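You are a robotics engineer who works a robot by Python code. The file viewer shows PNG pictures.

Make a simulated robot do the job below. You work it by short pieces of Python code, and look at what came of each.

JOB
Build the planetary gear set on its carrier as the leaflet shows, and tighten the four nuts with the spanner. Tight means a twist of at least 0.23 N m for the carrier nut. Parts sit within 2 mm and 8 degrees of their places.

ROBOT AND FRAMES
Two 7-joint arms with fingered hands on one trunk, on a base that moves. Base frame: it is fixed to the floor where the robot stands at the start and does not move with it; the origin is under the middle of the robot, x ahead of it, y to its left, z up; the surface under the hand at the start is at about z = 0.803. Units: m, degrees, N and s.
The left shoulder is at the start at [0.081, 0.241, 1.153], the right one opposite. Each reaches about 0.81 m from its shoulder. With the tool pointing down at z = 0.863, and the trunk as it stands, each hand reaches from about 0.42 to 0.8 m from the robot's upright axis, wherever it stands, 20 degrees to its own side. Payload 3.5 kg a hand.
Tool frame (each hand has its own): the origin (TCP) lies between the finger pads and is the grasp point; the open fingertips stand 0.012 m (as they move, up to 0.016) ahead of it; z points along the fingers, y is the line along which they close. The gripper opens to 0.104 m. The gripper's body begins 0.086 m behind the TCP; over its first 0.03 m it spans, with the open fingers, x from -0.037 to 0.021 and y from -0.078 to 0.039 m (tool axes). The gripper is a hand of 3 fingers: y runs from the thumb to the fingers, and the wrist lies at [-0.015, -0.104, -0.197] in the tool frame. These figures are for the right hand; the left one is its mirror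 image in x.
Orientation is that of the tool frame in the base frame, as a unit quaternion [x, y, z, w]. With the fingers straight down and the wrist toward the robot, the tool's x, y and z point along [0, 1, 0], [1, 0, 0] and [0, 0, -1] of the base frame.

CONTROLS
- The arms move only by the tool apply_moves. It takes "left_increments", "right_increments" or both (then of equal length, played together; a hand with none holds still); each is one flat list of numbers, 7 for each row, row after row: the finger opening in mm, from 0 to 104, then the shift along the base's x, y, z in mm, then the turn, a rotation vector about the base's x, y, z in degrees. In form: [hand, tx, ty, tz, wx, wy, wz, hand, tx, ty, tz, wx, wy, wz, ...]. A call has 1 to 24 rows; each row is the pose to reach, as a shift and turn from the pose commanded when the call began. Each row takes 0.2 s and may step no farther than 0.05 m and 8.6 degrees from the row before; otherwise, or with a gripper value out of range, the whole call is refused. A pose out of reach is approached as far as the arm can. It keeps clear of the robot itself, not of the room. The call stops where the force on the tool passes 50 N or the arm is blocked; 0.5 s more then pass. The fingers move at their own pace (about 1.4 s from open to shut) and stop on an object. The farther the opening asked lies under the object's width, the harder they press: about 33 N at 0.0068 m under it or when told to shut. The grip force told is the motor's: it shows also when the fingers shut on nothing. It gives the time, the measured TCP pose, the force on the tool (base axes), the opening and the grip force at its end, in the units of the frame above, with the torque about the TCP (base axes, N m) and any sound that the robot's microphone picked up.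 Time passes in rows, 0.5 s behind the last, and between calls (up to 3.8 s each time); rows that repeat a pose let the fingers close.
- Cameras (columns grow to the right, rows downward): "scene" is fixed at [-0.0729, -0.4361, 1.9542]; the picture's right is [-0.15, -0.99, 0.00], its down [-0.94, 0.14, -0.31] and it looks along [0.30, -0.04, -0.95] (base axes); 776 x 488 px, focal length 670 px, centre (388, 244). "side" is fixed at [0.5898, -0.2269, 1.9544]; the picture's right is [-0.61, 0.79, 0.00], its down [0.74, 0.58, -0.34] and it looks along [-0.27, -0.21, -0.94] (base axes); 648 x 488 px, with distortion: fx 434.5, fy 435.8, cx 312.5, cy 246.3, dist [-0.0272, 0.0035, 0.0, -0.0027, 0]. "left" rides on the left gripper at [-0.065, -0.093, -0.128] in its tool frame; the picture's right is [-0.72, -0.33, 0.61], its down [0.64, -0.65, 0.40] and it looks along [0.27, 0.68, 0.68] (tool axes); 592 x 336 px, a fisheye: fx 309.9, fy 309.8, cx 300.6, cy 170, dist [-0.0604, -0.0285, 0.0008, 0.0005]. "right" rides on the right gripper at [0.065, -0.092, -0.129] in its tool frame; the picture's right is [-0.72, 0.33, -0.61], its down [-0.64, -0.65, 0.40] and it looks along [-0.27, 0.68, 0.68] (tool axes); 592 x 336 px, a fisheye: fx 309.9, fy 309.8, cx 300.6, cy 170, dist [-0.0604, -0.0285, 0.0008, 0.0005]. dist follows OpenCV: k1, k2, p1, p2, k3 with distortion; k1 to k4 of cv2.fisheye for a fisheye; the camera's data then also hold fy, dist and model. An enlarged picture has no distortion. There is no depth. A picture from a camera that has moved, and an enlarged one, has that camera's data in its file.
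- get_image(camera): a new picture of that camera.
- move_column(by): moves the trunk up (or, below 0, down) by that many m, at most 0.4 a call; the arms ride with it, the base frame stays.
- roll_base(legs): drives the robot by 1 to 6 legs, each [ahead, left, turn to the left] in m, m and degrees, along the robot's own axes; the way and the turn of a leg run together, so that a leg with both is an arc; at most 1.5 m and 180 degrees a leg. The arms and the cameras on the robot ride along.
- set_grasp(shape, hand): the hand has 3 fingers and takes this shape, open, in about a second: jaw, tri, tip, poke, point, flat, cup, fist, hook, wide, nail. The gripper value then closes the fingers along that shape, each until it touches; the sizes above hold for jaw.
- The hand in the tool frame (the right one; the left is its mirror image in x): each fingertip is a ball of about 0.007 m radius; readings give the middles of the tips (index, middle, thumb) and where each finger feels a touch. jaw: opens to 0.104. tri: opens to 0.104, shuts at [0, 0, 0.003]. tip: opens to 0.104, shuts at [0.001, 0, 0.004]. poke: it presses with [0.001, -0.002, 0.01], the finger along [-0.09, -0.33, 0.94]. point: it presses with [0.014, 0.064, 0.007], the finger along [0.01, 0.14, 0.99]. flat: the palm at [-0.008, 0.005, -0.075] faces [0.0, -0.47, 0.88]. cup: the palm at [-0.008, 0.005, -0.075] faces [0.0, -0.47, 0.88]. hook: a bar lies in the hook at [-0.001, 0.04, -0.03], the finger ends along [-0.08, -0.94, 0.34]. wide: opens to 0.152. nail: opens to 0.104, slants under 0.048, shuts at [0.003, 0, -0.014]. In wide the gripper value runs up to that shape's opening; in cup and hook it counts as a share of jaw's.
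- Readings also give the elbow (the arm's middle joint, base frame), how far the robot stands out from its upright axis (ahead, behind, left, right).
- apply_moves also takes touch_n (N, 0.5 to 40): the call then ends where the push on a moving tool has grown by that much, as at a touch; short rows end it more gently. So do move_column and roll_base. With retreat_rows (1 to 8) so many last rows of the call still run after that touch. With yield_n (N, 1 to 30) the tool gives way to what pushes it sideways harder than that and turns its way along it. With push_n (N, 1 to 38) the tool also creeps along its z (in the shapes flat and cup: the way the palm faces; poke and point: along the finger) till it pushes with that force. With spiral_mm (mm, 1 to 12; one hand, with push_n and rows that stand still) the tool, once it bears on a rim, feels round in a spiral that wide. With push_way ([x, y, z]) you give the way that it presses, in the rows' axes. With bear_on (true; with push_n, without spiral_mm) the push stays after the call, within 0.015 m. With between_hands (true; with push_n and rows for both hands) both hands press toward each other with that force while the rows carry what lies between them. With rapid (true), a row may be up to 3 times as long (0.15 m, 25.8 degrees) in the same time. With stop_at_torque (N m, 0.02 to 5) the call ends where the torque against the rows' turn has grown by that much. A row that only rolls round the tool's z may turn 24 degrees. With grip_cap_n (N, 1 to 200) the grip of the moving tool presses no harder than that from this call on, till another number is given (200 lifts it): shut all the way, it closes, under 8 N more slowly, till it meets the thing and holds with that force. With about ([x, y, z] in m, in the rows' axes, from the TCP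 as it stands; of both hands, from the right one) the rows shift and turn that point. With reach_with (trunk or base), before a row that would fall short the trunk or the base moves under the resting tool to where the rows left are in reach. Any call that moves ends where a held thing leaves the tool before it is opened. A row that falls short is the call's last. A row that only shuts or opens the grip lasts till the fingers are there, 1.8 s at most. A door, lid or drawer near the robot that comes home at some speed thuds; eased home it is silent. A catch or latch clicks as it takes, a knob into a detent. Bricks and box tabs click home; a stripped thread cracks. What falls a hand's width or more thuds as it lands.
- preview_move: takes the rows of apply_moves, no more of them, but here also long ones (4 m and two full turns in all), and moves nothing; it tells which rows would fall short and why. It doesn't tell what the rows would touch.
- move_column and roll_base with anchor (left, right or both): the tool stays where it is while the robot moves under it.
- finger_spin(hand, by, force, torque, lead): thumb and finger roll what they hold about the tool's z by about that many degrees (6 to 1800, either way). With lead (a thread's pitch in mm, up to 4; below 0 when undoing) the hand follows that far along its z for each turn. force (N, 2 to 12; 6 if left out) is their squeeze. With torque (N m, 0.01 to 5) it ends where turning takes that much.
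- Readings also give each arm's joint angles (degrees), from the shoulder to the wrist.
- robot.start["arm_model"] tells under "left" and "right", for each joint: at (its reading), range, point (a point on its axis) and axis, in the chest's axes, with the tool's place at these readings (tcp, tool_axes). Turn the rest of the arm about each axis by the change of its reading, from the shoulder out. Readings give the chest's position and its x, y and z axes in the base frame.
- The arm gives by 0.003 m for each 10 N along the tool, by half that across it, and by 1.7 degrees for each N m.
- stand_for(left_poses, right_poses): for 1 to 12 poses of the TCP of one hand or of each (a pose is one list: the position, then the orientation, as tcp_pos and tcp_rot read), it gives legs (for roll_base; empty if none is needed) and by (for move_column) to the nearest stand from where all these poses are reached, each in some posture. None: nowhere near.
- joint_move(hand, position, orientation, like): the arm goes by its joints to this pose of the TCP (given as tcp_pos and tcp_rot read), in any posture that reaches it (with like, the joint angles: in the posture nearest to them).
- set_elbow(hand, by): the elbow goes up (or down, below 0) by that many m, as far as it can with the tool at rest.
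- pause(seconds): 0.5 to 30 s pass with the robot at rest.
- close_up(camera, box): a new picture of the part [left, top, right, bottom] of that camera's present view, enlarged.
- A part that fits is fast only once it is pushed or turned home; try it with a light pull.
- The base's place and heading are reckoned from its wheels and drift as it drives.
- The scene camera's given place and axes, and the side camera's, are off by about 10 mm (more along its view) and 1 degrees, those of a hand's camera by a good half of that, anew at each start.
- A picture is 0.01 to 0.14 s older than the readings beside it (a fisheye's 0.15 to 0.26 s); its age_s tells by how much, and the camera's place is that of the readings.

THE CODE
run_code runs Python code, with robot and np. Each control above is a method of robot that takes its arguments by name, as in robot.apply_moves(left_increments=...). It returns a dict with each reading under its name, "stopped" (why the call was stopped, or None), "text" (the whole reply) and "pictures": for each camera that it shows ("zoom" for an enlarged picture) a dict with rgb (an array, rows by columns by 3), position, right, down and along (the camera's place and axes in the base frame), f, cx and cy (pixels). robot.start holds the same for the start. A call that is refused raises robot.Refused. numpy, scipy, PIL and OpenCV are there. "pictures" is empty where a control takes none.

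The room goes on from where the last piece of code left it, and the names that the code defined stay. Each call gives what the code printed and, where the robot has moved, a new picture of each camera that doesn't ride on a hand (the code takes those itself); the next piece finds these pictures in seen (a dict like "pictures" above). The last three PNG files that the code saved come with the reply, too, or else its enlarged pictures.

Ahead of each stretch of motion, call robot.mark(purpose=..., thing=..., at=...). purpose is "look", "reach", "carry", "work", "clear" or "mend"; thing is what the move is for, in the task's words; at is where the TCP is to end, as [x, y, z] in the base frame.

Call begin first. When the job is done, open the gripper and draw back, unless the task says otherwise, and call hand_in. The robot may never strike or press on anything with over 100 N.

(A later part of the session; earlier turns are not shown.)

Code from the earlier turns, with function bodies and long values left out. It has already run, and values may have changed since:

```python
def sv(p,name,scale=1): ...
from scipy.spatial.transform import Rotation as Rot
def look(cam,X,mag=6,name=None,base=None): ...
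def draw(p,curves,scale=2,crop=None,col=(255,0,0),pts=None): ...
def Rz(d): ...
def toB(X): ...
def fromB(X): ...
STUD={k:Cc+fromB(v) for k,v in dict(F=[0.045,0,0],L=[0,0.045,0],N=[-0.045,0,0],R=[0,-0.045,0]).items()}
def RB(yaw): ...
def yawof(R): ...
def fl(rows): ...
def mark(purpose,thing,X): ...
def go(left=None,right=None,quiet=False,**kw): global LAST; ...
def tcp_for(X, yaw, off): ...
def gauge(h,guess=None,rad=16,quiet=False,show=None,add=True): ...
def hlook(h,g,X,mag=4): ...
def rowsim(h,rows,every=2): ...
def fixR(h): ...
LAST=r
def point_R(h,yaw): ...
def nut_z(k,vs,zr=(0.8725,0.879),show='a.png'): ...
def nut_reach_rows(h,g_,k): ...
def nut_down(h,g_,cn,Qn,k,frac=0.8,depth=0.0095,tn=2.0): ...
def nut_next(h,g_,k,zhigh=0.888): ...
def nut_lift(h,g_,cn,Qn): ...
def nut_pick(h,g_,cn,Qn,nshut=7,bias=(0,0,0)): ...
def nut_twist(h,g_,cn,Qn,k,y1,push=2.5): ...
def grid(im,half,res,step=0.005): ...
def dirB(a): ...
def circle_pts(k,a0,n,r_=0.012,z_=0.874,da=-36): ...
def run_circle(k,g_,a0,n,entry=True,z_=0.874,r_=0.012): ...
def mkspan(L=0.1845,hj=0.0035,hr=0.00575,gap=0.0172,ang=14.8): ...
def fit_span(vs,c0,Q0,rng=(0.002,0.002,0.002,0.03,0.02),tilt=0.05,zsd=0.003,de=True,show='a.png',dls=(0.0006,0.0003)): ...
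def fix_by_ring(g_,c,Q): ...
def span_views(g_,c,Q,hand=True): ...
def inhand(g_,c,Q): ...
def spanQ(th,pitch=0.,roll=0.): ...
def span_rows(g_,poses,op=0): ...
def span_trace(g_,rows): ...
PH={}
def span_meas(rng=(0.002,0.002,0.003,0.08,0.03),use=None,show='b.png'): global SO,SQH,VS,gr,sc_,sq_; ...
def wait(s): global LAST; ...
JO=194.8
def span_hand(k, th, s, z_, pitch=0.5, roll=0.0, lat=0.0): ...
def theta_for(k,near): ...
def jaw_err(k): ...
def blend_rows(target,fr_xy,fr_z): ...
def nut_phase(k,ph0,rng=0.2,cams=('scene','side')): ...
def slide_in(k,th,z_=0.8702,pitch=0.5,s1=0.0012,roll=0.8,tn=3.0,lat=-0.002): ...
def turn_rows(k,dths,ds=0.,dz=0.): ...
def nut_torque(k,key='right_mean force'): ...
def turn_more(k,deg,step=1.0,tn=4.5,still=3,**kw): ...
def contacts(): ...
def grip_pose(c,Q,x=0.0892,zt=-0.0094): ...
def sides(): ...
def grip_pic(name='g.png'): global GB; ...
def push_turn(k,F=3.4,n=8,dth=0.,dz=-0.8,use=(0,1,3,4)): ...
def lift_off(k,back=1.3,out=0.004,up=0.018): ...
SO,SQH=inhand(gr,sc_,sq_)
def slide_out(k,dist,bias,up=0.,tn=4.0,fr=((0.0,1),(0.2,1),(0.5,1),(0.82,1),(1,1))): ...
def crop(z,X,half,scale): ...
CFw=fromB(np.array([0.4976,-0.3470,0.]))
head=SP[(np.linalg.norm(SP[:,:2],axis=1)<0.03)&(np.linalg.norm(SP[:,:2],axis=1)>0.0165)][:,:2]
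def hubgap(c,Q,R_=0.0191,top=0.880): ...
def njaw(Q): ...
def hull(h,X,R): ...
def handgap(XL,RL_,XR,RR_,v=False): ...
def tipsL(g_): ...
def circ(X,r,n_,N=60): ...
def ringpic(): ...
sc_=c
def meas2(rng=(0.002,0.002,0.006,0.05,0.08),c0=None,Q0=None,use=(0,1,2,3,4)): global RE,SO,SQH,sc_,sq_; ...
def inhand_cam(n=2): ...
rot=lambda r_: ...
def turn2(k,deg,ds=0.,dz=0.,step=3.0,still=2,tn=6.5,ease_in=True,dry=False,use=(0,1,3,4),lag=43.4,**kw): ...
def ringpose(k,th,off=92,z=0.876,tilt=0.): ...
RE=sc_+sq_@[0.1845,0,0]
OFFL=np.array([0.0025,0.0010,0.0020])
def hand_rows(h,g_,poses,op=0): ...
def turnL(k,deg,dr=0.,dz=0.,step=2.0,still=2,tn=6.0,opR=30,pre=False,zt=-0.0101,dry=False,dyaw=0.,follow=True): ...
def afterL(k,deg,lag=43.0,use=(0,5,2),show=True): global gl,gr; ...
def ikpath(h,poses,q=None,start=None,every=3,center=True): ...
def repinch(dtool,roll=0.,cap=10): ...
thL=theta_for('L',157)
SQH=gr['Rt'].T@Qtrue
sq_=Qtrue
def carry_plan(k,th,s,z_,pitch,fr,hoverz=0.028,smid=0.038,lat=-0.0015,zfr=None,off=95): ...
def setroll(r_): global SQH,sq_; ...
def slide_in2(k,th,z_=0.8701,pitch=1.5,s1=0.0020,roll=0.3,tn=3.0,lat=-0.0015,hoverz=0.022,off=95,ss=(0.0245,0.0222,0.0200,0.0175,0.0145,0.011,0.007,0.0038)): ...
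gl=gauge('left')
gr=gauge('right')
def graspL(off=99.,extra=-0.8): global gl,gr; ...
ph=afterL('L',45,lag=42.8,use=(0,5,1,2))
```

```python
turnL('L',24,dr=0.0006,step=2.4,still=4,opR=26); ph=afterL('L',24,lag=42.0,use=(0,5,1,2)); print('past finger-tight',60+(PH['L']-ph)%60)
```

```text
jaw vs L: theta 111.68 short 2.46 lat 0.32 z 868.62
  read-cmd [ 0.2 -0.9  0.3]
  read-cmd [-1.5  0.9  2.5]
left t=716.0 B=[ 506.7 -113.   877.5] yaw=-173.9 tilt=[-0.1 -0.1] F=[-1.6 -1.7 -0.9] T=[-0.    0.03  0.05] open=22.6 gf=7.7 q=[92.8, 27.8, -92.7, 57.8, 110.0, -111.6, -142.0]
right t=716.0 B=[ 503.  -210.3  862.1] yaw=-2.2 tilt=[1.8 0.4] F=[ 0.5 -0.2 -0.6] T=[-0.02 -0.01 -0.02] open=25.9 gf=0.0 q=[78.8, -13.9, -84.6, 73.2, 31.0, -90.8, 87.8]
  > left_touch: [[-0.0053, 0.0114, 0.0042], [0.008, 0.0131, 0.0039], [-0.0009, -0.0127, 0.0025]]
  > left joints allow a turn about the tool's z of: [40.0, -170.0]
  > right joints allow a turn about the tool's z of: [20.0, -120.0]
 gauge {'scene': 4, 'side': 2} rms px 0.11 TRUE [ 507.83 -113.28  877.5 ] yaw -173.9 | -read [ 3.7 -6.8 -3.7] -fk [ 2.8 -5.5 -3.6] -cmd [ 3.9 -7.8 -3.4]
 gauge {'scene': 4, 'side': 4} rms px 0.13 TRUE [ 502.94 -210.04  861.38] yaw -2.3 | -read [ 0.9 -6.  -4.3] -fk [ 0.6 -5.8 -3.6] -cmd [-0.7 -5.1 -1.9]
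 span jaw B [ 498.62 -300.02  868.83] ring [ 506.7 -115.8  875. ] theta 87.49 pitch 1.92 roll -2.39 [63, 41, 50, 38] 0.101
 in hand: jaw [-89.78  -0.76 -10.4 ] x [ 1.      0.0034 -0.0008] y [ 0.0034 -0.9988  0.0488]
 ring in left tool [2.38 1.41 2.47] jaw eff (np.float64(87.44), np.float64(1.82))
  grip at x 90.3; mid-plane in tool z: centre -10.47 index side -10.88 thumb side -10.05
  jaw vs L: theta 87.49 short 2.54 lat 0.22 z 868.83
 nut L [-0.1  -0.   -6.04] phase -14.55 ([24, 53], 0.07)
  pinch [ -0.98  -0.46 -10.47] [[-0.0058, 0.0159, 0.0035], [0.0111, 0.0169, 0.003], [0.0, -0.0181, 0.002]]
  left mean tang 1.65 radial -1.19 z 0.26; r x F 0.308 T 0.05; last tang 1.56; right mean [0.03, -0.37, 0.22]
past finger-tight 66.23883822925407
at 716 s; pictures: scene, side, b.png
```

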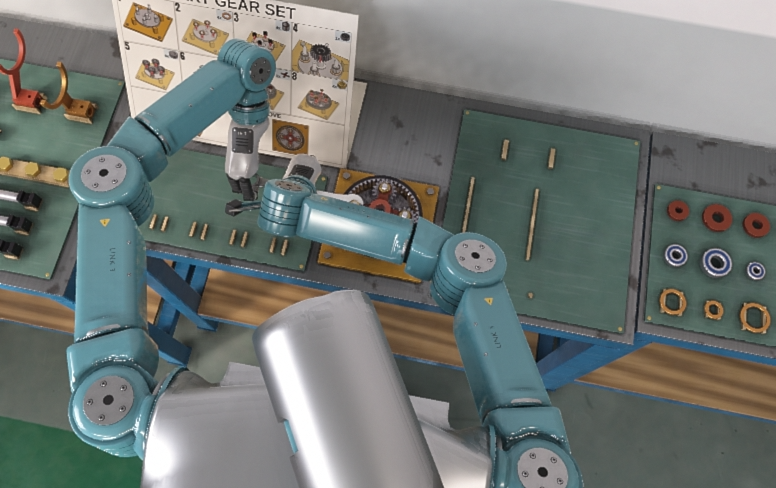

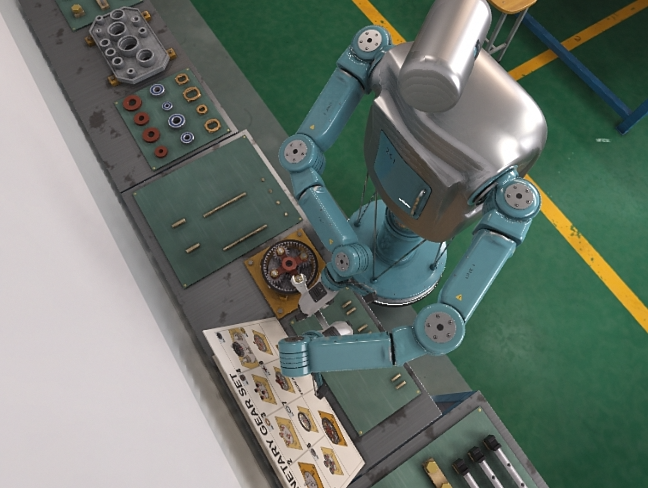

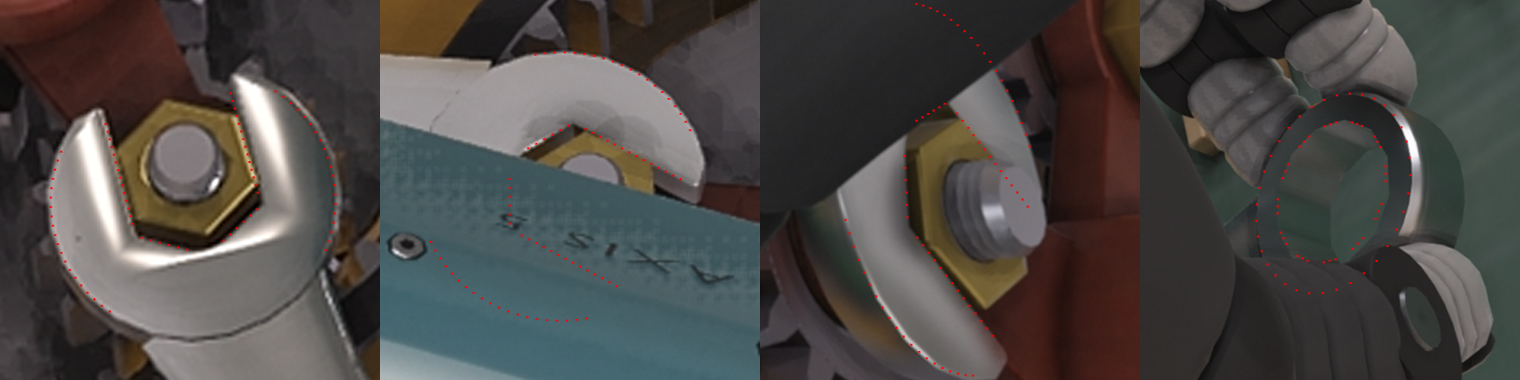

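```python
PH['L']=-14.55
turnL('L',-3.1,dr=0.0,step=1.2,still=4,opR=21,zt=-0.0102); ph=afterL('L',-3.1,lag=44.8,use=(0,5,1,2))
```

```text
jaw vs L: theta 87.49 short 2.54 lat 0.22 z 868.83
  read-cmd [ 1.5 -1.8 -2.1]
  read-cmd [-0.5  1.  -0.1]
left t=717.8 B=[ 497.9 -113.5  875.1] yaw=-171.1 tilt=[-0.1 -0.1] F=[0.9 0.5 0.1] T=[0. 0. 0.] open=19.5 gf=8.4 q=[92.1, 30.6, -91.8, 62.3, 111.1, -110.0, -137.4]
right t=717.8 B=[ 499.8 -211.4  859.6] yaw=0.6 tilt=[1.9 0.7] F=[ 0.3 -0.2 -0.1] T=[-0.01 -0.01 -0.03] open=20.5 gf=0.1 q=[78.6, -12.3, -84.8, 75.8, 31.2, -89.9, 86.3]
  > left_touch: [[-0.0051, 0.0114, 0.0038], [0.0075, 0.0137, 0.0032], [-0.0019, -0.0127, 0.0028]]
  > left joints allow a turn about the tool's z of: [50.0, -170.0]
  > right joints allow a turn about the tool's z of: [20.0, -120.0]
 gauge {'scene': 4, 'side': 3} rms px 0.21 TRUE [ 498.24 -112.58  875.77] yaw -171.01 | -read [ 3.1 -5.4 -3. ] -fk [ 3.1 -5.4 -3.5] -cmd [ 4.6 -7.3 -5.1]
 gauge {'scene': 3, 'side': 4} rms px 0.12 TRUE [ 499.48 -212.07  860.32] yaw 0.51 | -read [ 0.6 -6.9 -3. ] -fk [ 0.6 -5.7 -3.7] -cmd [ 0.1 -5.9 -3.1]
 span jaw B [ 498.85 -299.28  868.45] ring [ 497.7 -114.8  872.4] theta 90.36 pitch 1.24 roll -0.71 [53, 46, 44, 41] 0.105
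 in hand: jaw [-86.88  -1.47 -11.05] x [0.9999 0.0024 0.012 ] y [ 0.0022 -0.9998  0.0213]
 ring in left tool [2.14 0.89 3.32] jaw eff (np.float64(90.37), np.float64(0.37))
  grip at x 87.4; mid-plane in tool z: centre -10.01 index side -10.19 thumb side -9.82
  jaw vs L: theta 90.36 short 3.30 lat 0.38 z 868.45
 nut L [-0.11  0.01 -5.97] phase -14.2 ([29, 45], 0.073)
  pinch [ 1.91 -1.26 -9.99] [[-0.0058, 0.0159, 0.0035], [0.0102, 0.0167, 0.0033], [-0.0005, -0.0191, 0.003]]
  left mean tang 0.09 radial -0.13 z 0.12; r x F 0.017 T 0.00; last tang -0.88; right mean [-0.34, 0.31, -0.3]
at 718 s; pictures: scene, side, b.png
```

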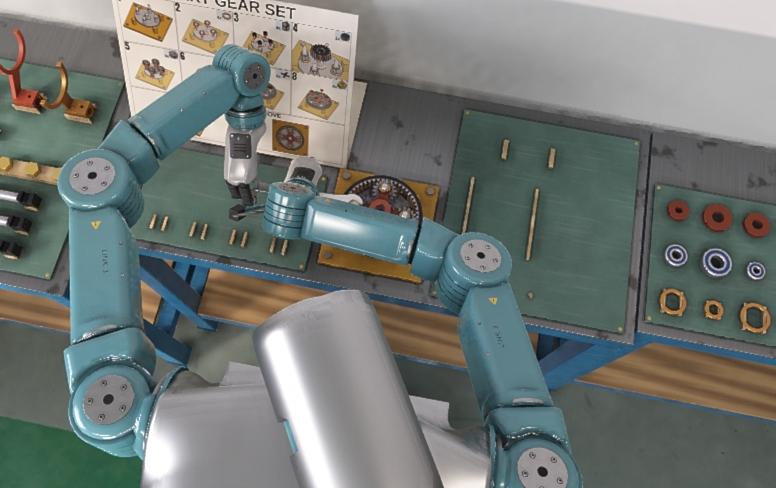

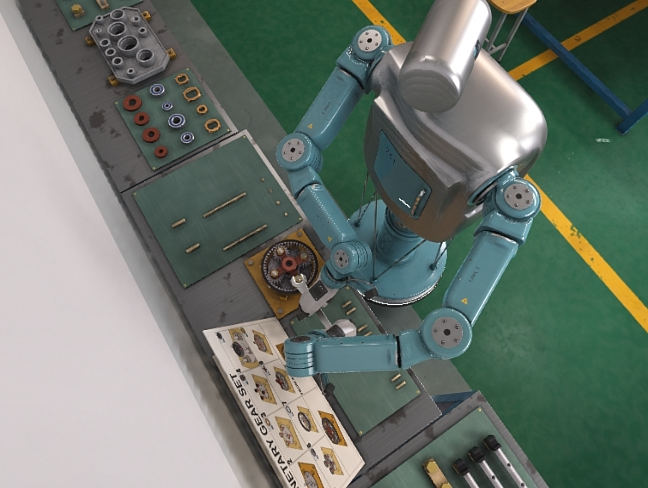

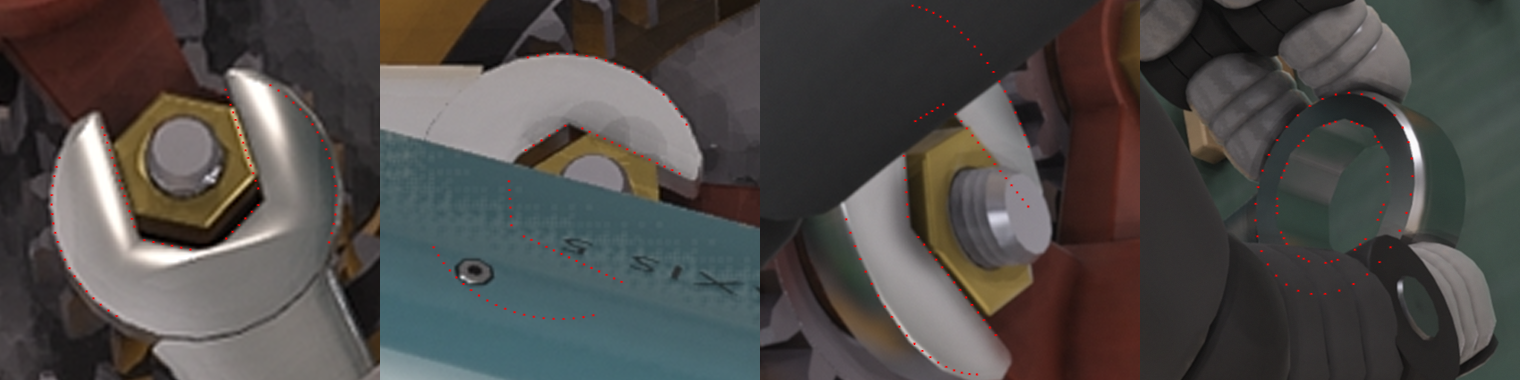

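```python
repinch([2.3,0,0.2],roll=2.0)
gr=gauge('right'); meas2(rng=(0.001,0.001,0.002,0.02,0.02),use=(0,5,1,2)); jaw_err('L'); grip_pic()
b_=-dirB(90.4-JO)
path=[(1.5,0.2),(5,1.0),(9.5,2.5),(14,5),(17.5,8.5),(20,12.5),(21.3,16),(21.5,17)]
rows=np.array([[0,*(b_*a+[0,0,z_]),0,0,0] for a,z_ in path]); rowsim('left',rows,7); rowsim('right',rows,7); print(robot.preview_move(left_increments=fl(rows),right_increments=fl(rows))['text'])
```

```text
read-cmd [-1.   0.8  1.1]
right t=719.3 B=[ 499.5 -209.4  860.9] yaw=0.5 tilt=[ 1.8 -1.6] F=[-1.5  0.1  0.6] T=[0.02 0.01 0.01] open=13.9 gf=10.1 q=[78.5, -12.7, -85.9, 76.2, 29.3, -90.0, 87.4]
  > left_touch: [[-0.0052, 0.0114, 0.0044], [0.0068, 0.0114, 0.0028], [-0.0023, -0.0147, 0.0033]]
  > right_touch: [[0.0001, 0.0085, -0.0092], -, [0.0025, -0.0099, -0.0093]]
  > right joints allow a turn about the tool's z of: [20.0, -120.0]
  tips [[3.0, 13.4, -14.4], [1.8, -14.8, -15.3]] touch [[0.1, 8.5, -9.2], None, [2.5, -9.9, -9.3]]
 gauge {'scene': 4, 'side': 4} rms px 0.18 TRUE [ 499.93 -209.6   860.82] yaw 0.46 | -read [ 1.3 -6.5 -3.7] -fk [ 0.7 -5.6 -2.9] -cmd [ 0.3 -5.7 -2.5]
 span jaw B [ 498.9  -299.1   868.68] ring [ 497.8 -114.6  872.5] theta 90.34 pitch 1.20 roll -1.22 [57, 47, 52, 38] 0.13
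 in hand: jaw [-89.19  -1.53 -10.77] x [0.9999 0.0027 0.0112] y [ 0.0028 -1.     -0.0064]
 ring in left tool [1.97 0.75 3.21] jaw eff (np.float64(90.34), np.float64(0.87))
  grip at x 89.7; mid-plane in tool z: centre -9.77 index side -9.71 thumb side -9.82
  jaw vs L: theta 90.34 short 3.49 lat 0.38 z 868.68
   [  92   31  -92   63  111 -110 -137] [0.35 0.01 1.12] 0.0
   [  94   32  -92   61  111 -113 -139] [0.35 0.02 1.13] 0.0
   [ 78 -13 -86  76  29 -90  87] [ 0.36 -0.5   1.05] 0.0
   [ 80 -17 -84  70  30 -89  86] [ 0.35 -0.48  1.06] 0.0
every row is in reach
left fingertips at the last pose, as now bent (base frame): [[0.428, -0.241, 0.893], [0.423, -0.256, 0.894], [0.461, -0.252, 0.894]]
right fingertips at the last pose, as now bent (base frame): [[0.426, -0.344, 0.896], [0.404, -0.351, 0.937], [0.399, -0.336, 0.896]]
at 719 s; pictures: scene, side, b.png, g.png
```

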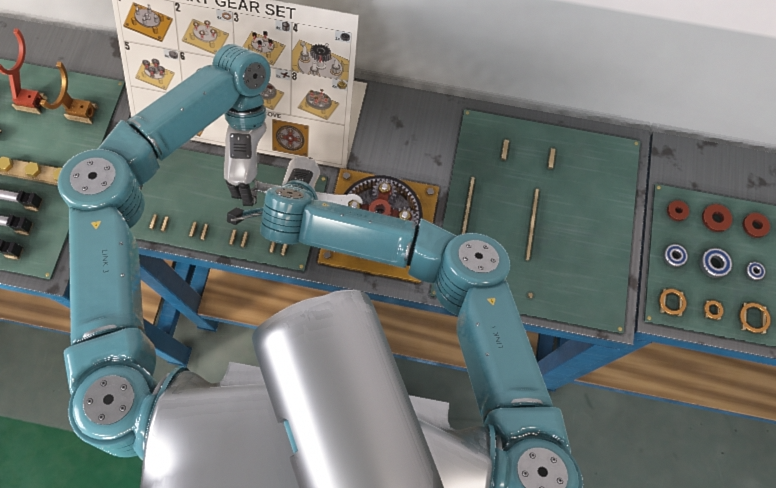

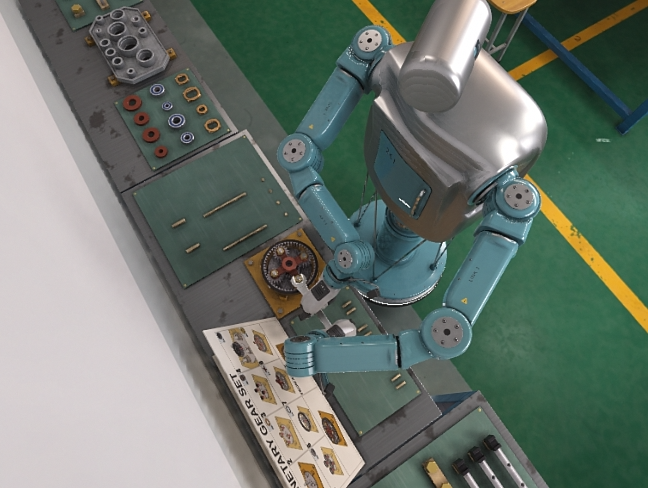

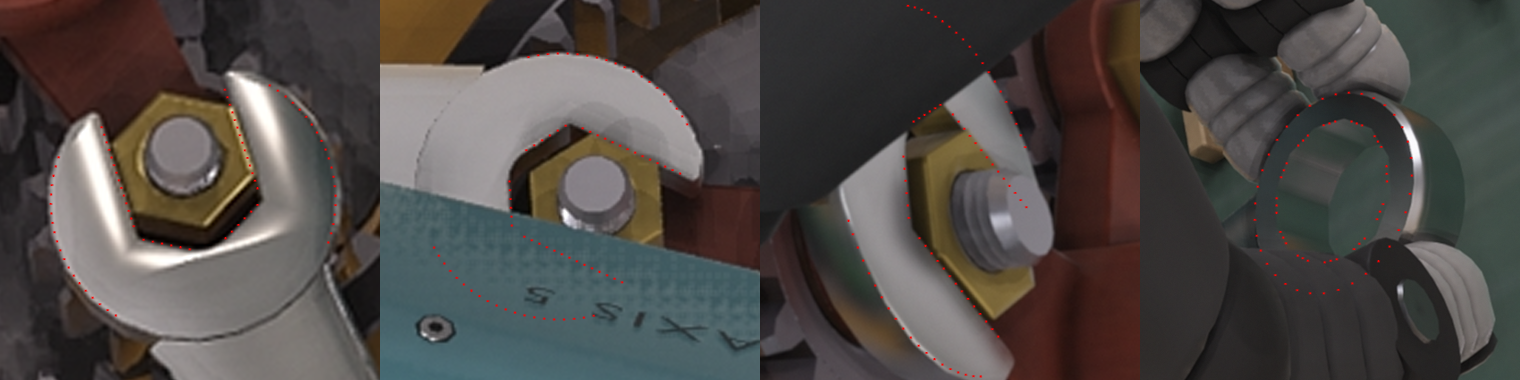

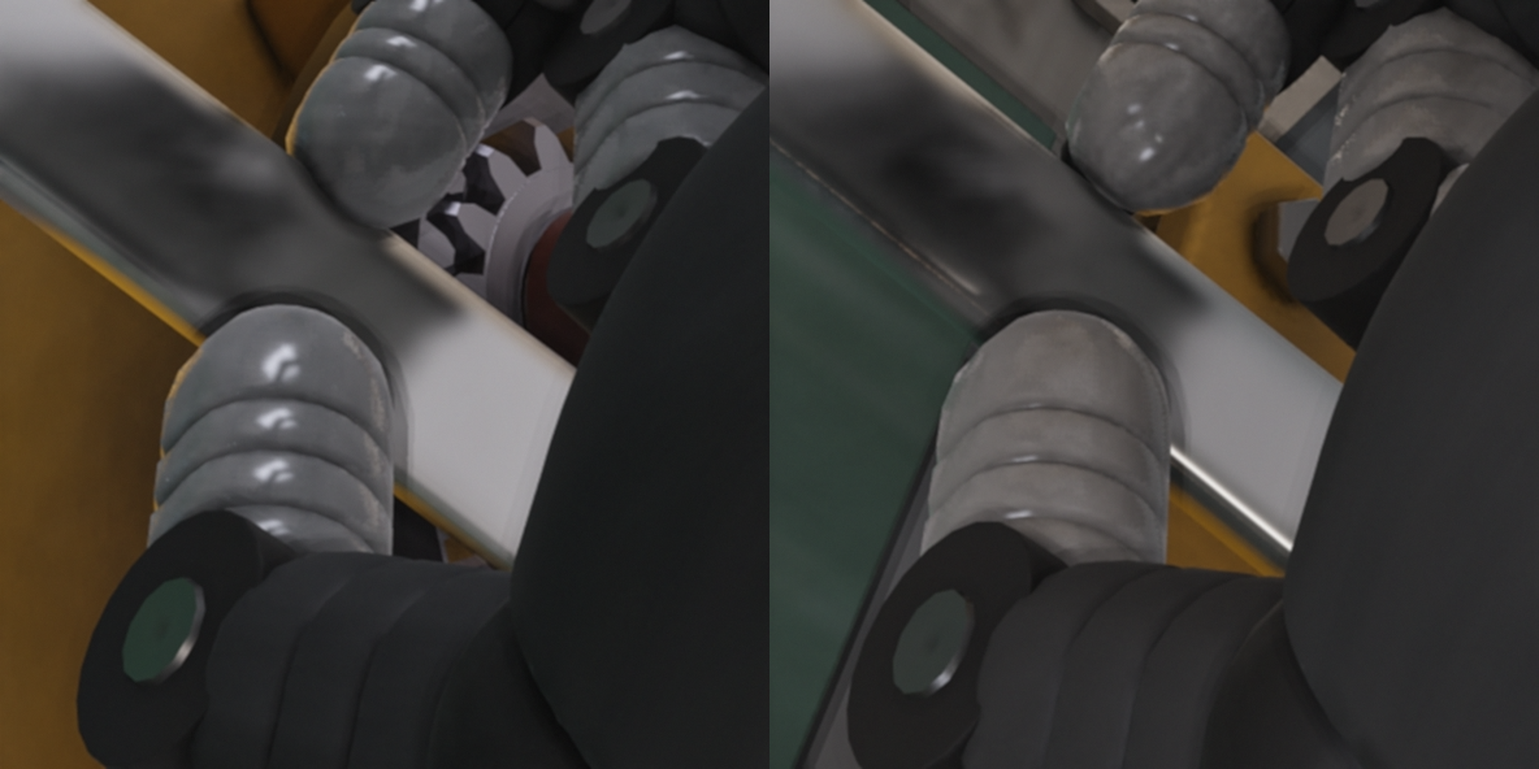

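```python
mark('clear','nut',gr['tcp']+rows[-1,1:4]/1e3); go(left=rows,right=rows,touch_n=4.5); contacts(); print(LAST['left_fingertips'])
if LAST['stopped']: fixR('right'); fixR('left')
g0=gr; gr=gauge('right'); gl=gauge('left'); c0=sc_+gr['tcp']-g0['tcp']
meas2(rng=(0.003,0.003,0.004,0.03,0.03),c0=c0,Q0=spanQ(90.4,1.5,-1.0),use=(0,5,1,2)); jaw_err('L'); grip_pic(); nut_phase('L',-14.4,0.12,cams=('side',)); PH['F']=nut_phase('F',PH['F'],0.15)
```

```text
read-cmd [ 0.2 -0.3 -1.1]
  read-cmd [-1.2  1.2  1.5]
left t=721.4 B=[502.  -91.  893.2] yaw=-171.1 tilt=[-0.1 -0.1] F=[ 0.2  0.6 -0.3] T=[ 0.03 -0.01  0.  ] open=20.3 gf=7.6 q=[96.1, 31.8, -96.4, 60.3, 114.0, -110.8, -141.0]
right t=721.4 B=[ 504.6 -188.   878.3] yaw=0.5 tilt=[ 1.8 -1.6] F=[-1.3 -1.5 -0.6] T=[ 0.03 -0.04  0.04] open=13.0 gf=10.2 q=[81.0, -17.3, -85.2, 69.8, 31.2, -88.8, 86.0]
  > left_touch: [[-0.0054, 0.0107, 0.004], [0.0075, 0.0125, 0.0036], [-0.0024, -0.0137, 0.0026]]
  > right_touch: [[-0.0004, 0.0078, -0.0095], -, [0.0006, -0.0101, -0.0087]]
  > left joints allow a turn about the tool's z of: [40.0, -170.0]
  > right joints allow a turn about the tool's z of: [10.0, -110.0]
  tips [[3.0, 13.4, -14.4], [3.5, -15.2, -14.9]] touch [[-0.4, 7.8, -9.5], None, [0.6, -10.1, -8.7]]
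[[-0.0051, 0.0157, 0.0038], [0.0102, 0.0167, 0.0033], [-0.0005, -0.0191, 0.003]]
 gauge {'scene': 3, 'side': 4} rms px 0.13 TRUE [ 504.92 -188.3   877.24] yaw 0.52 | -read [ 1.2 -6.4 -4.7] -fk [ 0.5 -6.5 -5.3] -cmd [-0.1 -5.2 -3.1]
 gauge {'scene': 4, 'side': 3} rms px 0.17 TRUE [503.2  -91.7  893.07] yaw -170.98 | -read [ 4.1 -6.9 -3.7] -fk [ 2.7 -6.2 -5.2] -cmd [ 4.2 -7.2 -4.8]
 span jaw B [ 503.58 -277.66  883.25] ring [502.8 -93.3 890.2] theta 90.23 pitch 2.15 roll -0.73 [65, 48, 59, 38] 0.083
 in hand: jaw [-89.1   -1.98  -8.96] x [ 1.      0.0061 -0.0049] y [ 0.006  -0.9999 -0.0155]
 ring in left tool [1.51 0.62 2.91] jaw eff (np.float64(90.24), np.float64(0.16))
  grip at x 89.6; mid-plane in tool z: centre -9.40 index side -9.27 thumb side -9.53
  jaw vs L: theta 90.23 short 25.42 lat -0.49 z 883.25
 nut L [-0.15  0.08 -5.89] phase -13.92 ([48], 0.086)
 nut F [-0.16  0.05 -5.93] phase 20.57 ([54, 54], 0.078)
at 721 s; pictures: scene, side, b.png, g.png
```

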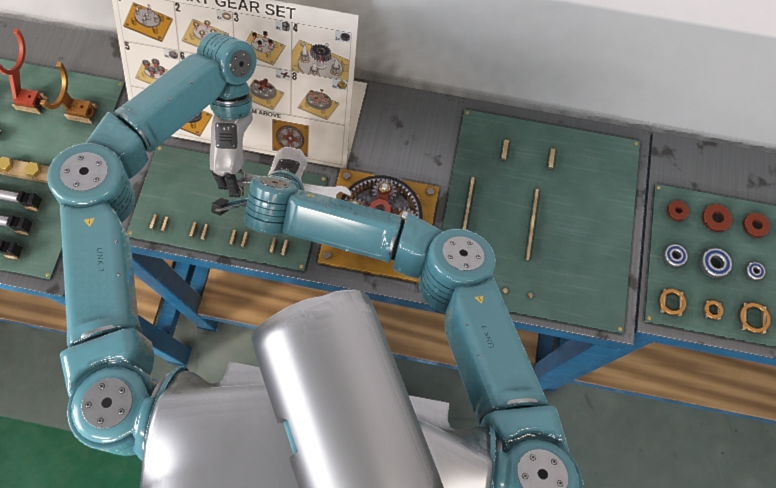

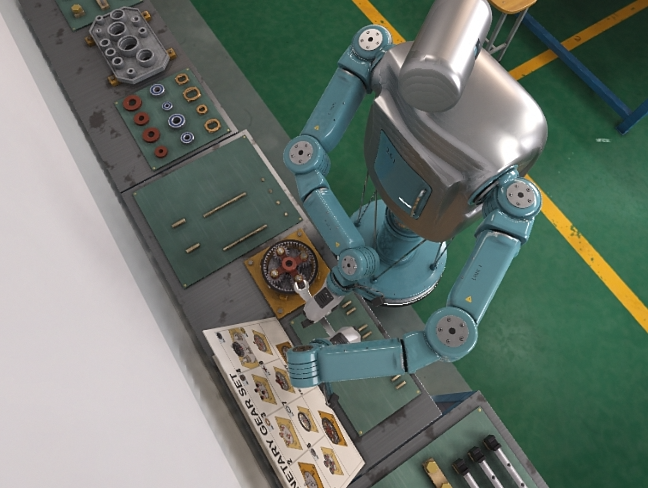

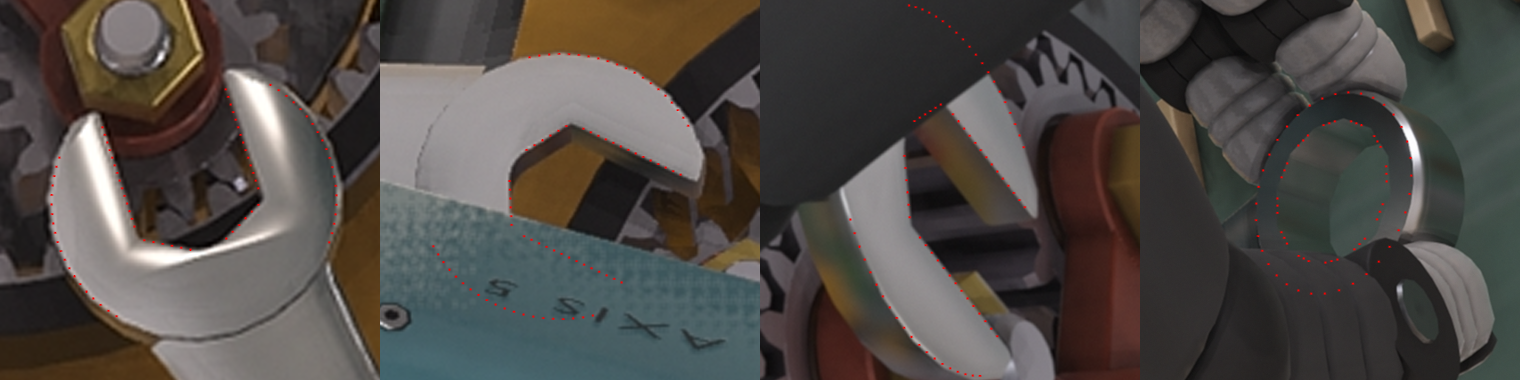

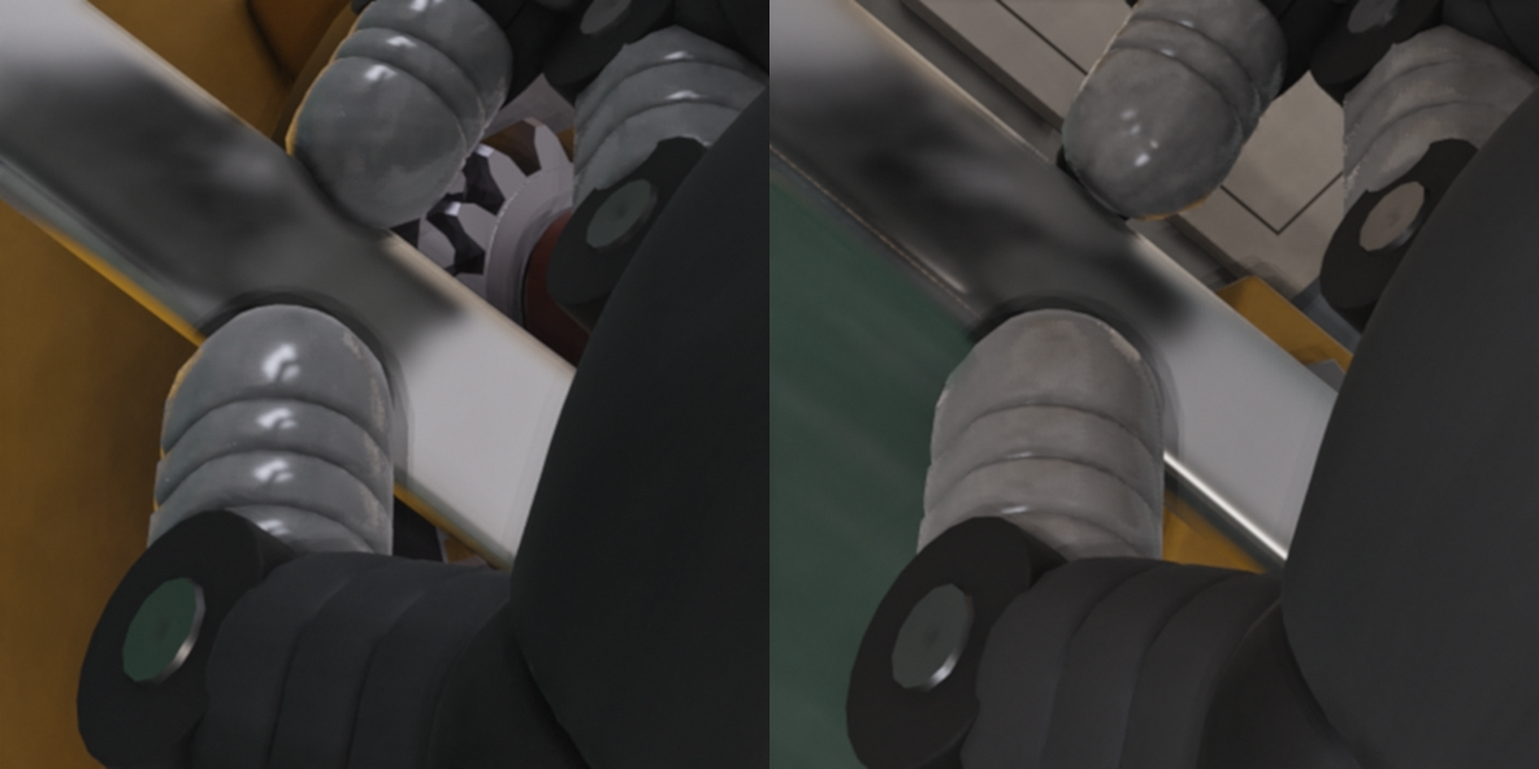

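```python
ims=[]
hs=np.linspace(0,0.28,57)
edge=np.array([fromB(np.array([0.594+0.58*h,-0.263,0.803+h])) for h in hs]); foot=np.array([fromB(np.array([0.594,v,0.803])) for v in np.linspace(-0.263,0.1,70)])
for cam in('scene','side'):
    z=look(cam,fromB(np.array([0.65,-0.24,0.90])),3); ims.append(draw(z,[edge,foot],1.3))
sv(np.hstack([i[:634] for i in ims]),'a.png')
zr=hlook('right',gr,fromB(np.array([0.61,-0.24,0.84])),2.5); sv(draw(zr,[edge,foot],1.4),'c.png')
```

```text
at 721 s; pictures: a.png, c.png
```

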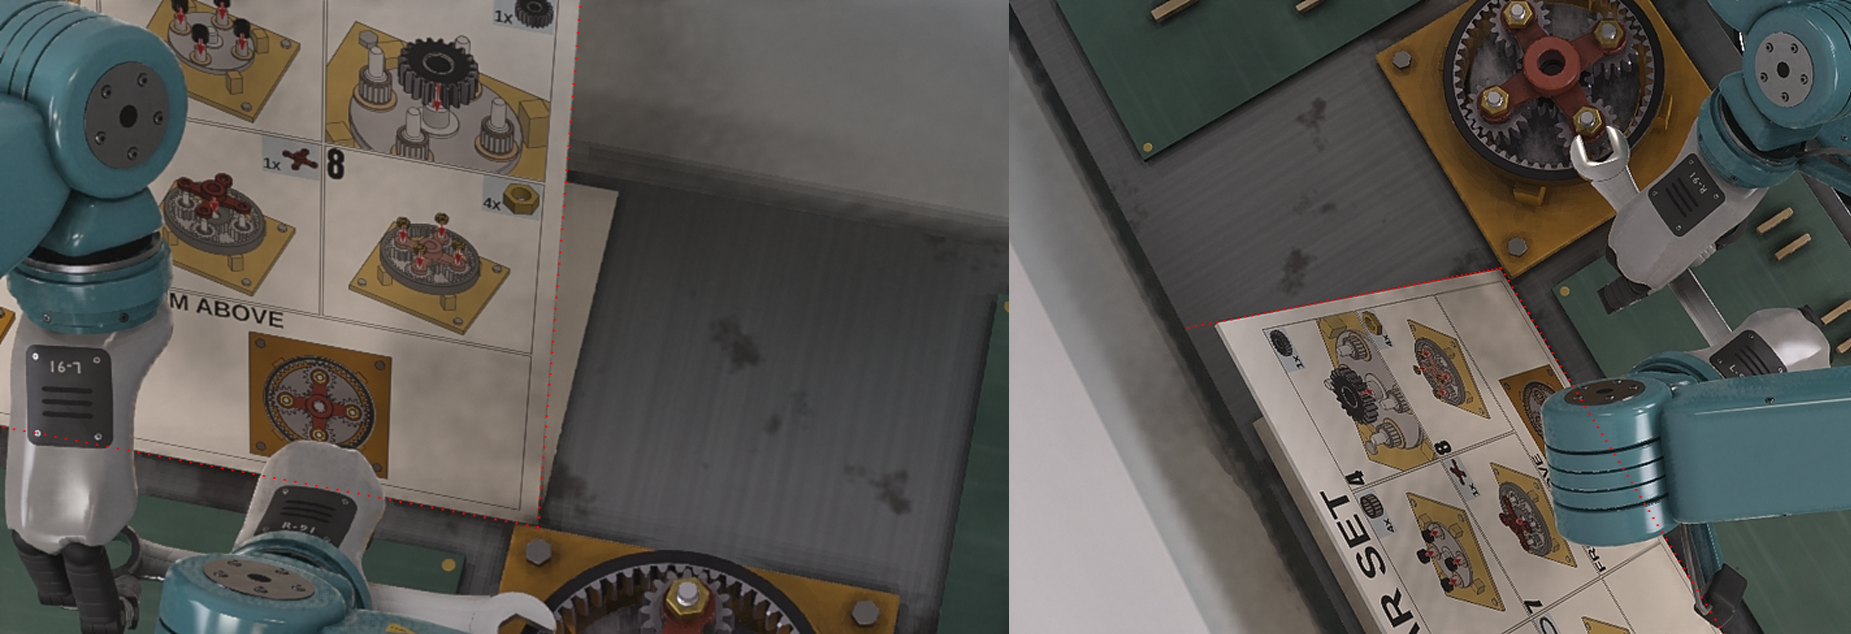

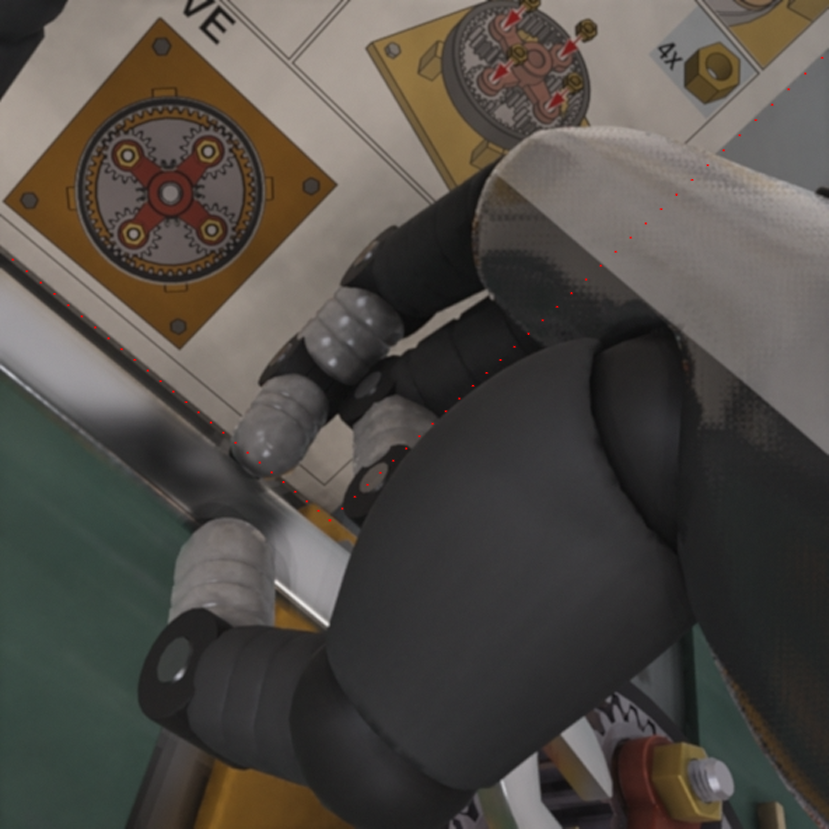

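```python
PH['F']=20.5; thF=theta_for('F',125); print(thF)
fr=[0.01,0.05,0.13,0.24,0.37,0.5,0.63,0.76,0.88,0.96,1]
zfr=[-0.4,-1.0,-1.5,-1.7,-1.7,-1.6,-1.2,-0.4,0.4,0.85,1]
pr,pl=carry_plan('F',thF,0.0255,0.8712,14.0,fr,hoverz=0.026,smid=0.040,zfr=zfr,off=99)
hw=lambda x_: np.interp(x_,[0.015,0.03,0.06,0.089,0.17],[0.0125,0.0115,0.0095,0.0085,0.008])
xs=np.linspace(0.015,0.12,43); HB=np.vstack([np.c_[xs,f_*hw(xs),np.full(43,-0.0025)] for f_ in(-1,-0.5,0,0.5,1)]+[np.c_[head,np.full(len(head),-0.0035)],[[-0.014,-0.005,-0.0035],[-0.0095,0.012,-0.0035]]])
def cylgap(c,Q,X0,R_,top):
    X=HB@Q.T+c; dr=np.linalg.norm((X-X0)[:,:2],axis=1)-R_; dz=X[:,2]-top
    return round(float(np.where((dr>0)&(dz>0),np.hypot(dr,dz),np.maximum(dr,dz)).min())*1e3,1)
def gaps(X_,Rt_):
    c=X_+Rt_@SO; Q=Rt_@SQH; return cylgap(c,Q,STUD['L'],0.005,0.8793),cylgap(c,Q,STUD['L'],0.0098,0.8732),cylgap(c,Q,CFw,0.0191,0.880)
R_=np.vstack([np.zeros((1,7)),span_rows(gr,pr)]); L=np.vstack([[44,0,0,0,0,0,0],hand_rows('left',gl,pl,44)])
span_trace(gr,R_[1:]); print([gaps(*p) for p in pr]); print([gaps(*span_hand('F',thF,s_,0.8714,14,0.3,-0.0015*np.clip((s_-0.004)/0.011,0.15,1))) for s_ in(0.024,0.02,0.016,0.012,0.007,0.002)])
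rowsim('left',L,4); rowsim('right',R_,4); print([handgap(*a,*b) for a,b in zip(pl,pr)]); print(robot.preview_move(left_increments=fl(L),right_increments=fl(R_))['text'])
print(np.round(np.linalg.norm(np.diff(R_[:,4:],axis=0),axis=1),1))
```

```text
125.3
  tcp [ 505. -189.  880.] jaw [ 504. -278.  886.] ring [502. -94. 893.]
  tcp [ 504. -191.  884.] jaw [ 505. -280.  889.] ring [500. -96. 898.]
  tcp [ 502. -194.  888.] jaw [ 508. -284.  892.] ring [ 493. -100.  904.]
  tcp [ 499. -200.  892.] jaw [ 511. -289.  893.] ring [ 483. -107.  909.]
  tcp [ 495. -208.  895.] jaw [ 516. -295.  893.] ring [ 470. -117.  915.]
  tcp [ 491. -216.  897.] jaw [ 520. -301.  893.] ring [ 457. -130.  921.]
  tcp [ 486. -226.  897.] jaw [ 523. -307.  890.] ring [ 445. -144.  924.]
  tcp [ 483. -236.  895.] jaw [ 527. -313.  885.] ring [ 434. -159.  924.]
  tcp [ 480. -245.  892.] jaw [ 530. -319.  881.] ring [ 426. -172.  923.]
  tcp [ 481. -249.  890.] jaw [ 531. -322.  878.] ring [ 426. -177.  921.]
  tcp [ 482. -251.  889.] jaw [ 532. -324.  877.] ring [ 427. -179.  920.]
[(10.7, 10.2, 37.2), (10.1, 12.4, 36.2), (9.2, 14.6, 34.4), (9.5, 15.6, 29.6), (9.5, 15.2, 23.7), (9.6, 15.0, 18.7), (9.1, 13.9, 12.7), (8.4, 11.3, 8.1), (5.3, 9.7, 5.8), (3.6, 8.1, 4.6), (3.2, 7.7, 4.1)]
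[(3.3, 7.9, 3.7), (3.3, 7.8, 2.9), (3.0, 7.7, 2.5), (3.1, 7.6, 2.9), (3.1, 7.6, 4.0), (2.9, 7.5, 5.3)]
   [  96   32  -96   61  114 -111 -140] [0.35 0.02 1.14] 0.0
   [ 100   38  -94   71  121 -110 -125] [0.33 0.04 1.16] 0.0
   [100  47 -92  93 127 -92 -94] [0.3  0.08 1.16] 0.0
   [100  47 -92  97 127 -86 -88] [0.3  0.08 1.16] 0.0
   [ 81 -17 -85  70  31 -88  86] [ 0.35 -0.48  1.07] 0.0
   [ 81  -9 -84  81  33 -85  82] [ 0.37 -0.52  1.07] 0.0
   [ 79   8 -82  98  41 -67  65] [ 0.37 -0.61  1.05] 0.0
   [ 78  13 -81 100  44 -62  59] [ 0.37 -0.64  1.05] 0.0
[25, 22, 22, 22, 24, 25, 28, 30, 32, 32, 32]
every row is in reach
left fingertips at the last pose, as now bent (base frame): [[0.324, -0.306, 0.948], [0.33, -0.32, 0.949], [0.358, -0.295, 0.949]]
right fingertips at the last pose, as now bent (base frame): [[0.382, -0.391, 0.908], [0.369, -0.417, 0.947], [0.355, -0.399, 0.907]]
[0.3 1.3 2.9 4.5 5.8 6.  5.9 5.4 4.3 0.6 0. ]
at 721 s; pictures: scene, side
```

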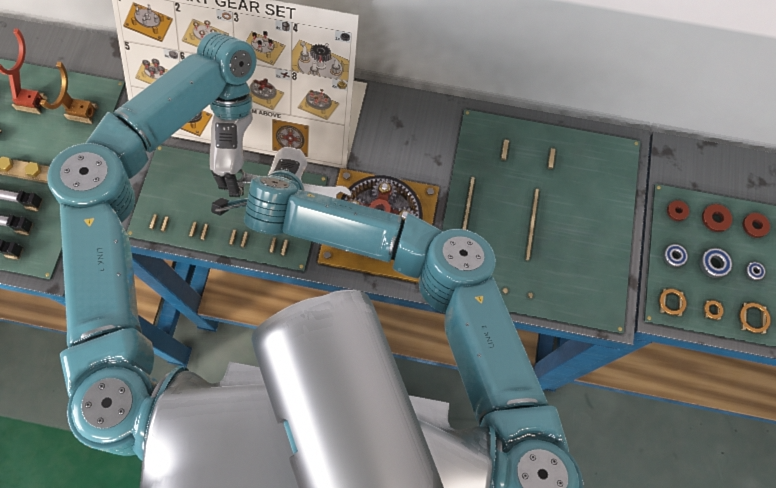

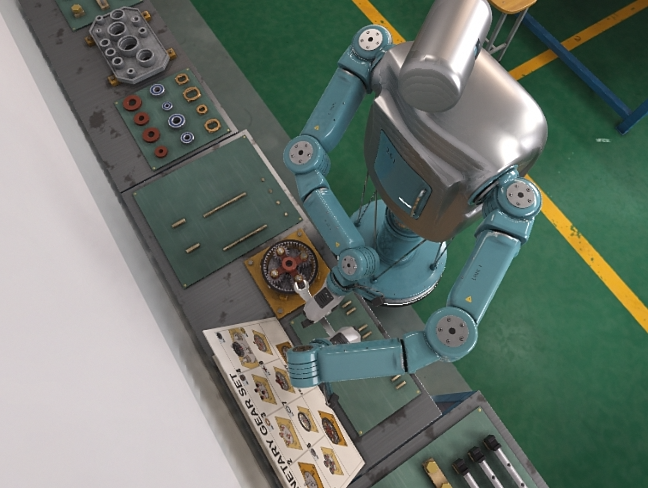

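```python
mark('carry','spanner',pr[-1][0]); go(left=L,right=R_); contacts()
gl=gauge('left'); gr=gauge('right'); meas2(rng=(0.003,0.003,0.006,0.05,0.03),c0=gr['tcp']+gr['Rt']@SO,Q0=gr['Rt']@SQH,use=(0,5,1,2)); jaw_err('F'); print(gaps(gr['tcp'],gr['Rt'])); grip_pic()
```

```text
(resync)
  read-cmd [ 3.5 -1.6 -1. ]
  read-cmd [-0.5 -0.6  0.6]
left t=725.2 B=[ 428.9 -177.2  948.5] yaw=-135.1 tilt=[-0.2  0.2] F=[ 0.  -0.6  0.1] T=[-0.04  0.01 -0.02] open=41.7 gf=0.1 q=[103.7, 46.5, -96.8, 96.4, 129.7, -84.4, -89.7]
right t=725.2 B=[ 482.8 -253.   889.1] yaw=35.1 tilt=[13.1  3.9] F=[-0.3 -1.  -1.2] T=[0.02 0.03 0.  ] open=12.8 gf=9.9 q=[79.8, 13.1, -83.0, 100.3, 44.3, -61.3, 60.6]
  > right_touch: [[-0.0015, 0.0074, -0.0077], -, [0.0015, -0.0084, -0.0096]]
  > left joints allow a turn about the tool's z of: [110.0, -220.0]
  > right joints allow a turn about the tool's z of: [90.0, -110.0]
  tips [[3.0, 13.4, -14.4], [3.5, -15.2, -14.9]] touch [[-1.5, 7.4, -7.7], None, [1.5, -8.4, -9.6]]
 gauge {'scene': 4, 'side': 4} rms px 0.16 TRUE [ 427.57 -176.98  948.03] yaw -135.08 | -read [ 1.8 -5.2 -4.2] -fk [ 3.7 -5.6 -2.6] -cmd [ 2.8 -5.4 -3.4]
 gauge {'scene': 3, 'side': 4} rms px 0.1 TRUE [ 482.32 -252.41  889.32] yaw 35.12 | -read [ 0.8 -6.  -3.4] -fk [ 1.7 -6.8 -2.8] -cmd [ 0.3 -6.6 -2.8]
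 span jaw B [ 530.5  -327.87  879.83] ring [ 428.  -179.7  919.5] theta 124.67 pitch 12.32 roll -0.16 [78, 21, 66, 12] 0.093
 in hand: jaw [-89.2   -4.69 -11.35] x [0.9996 0.0235 0.0131] y [ 0.0243 -0.9974 -0.0671]
 ring in left tool [ 2.21  1.47 28.54] jaw eff (np.float64(125.0), np.float64(-2.99))
  grip at x 89.7; mid-plane in tool z: centre -10.17 index side -9.60 thumb side -10.74
  jaw vs F: theta 124.67 short 22.37 lat -4.67 z 879.83
(5.6, 10.4, 0.5)
at 725 s; pictures: scene, side, b.png, g.png
```

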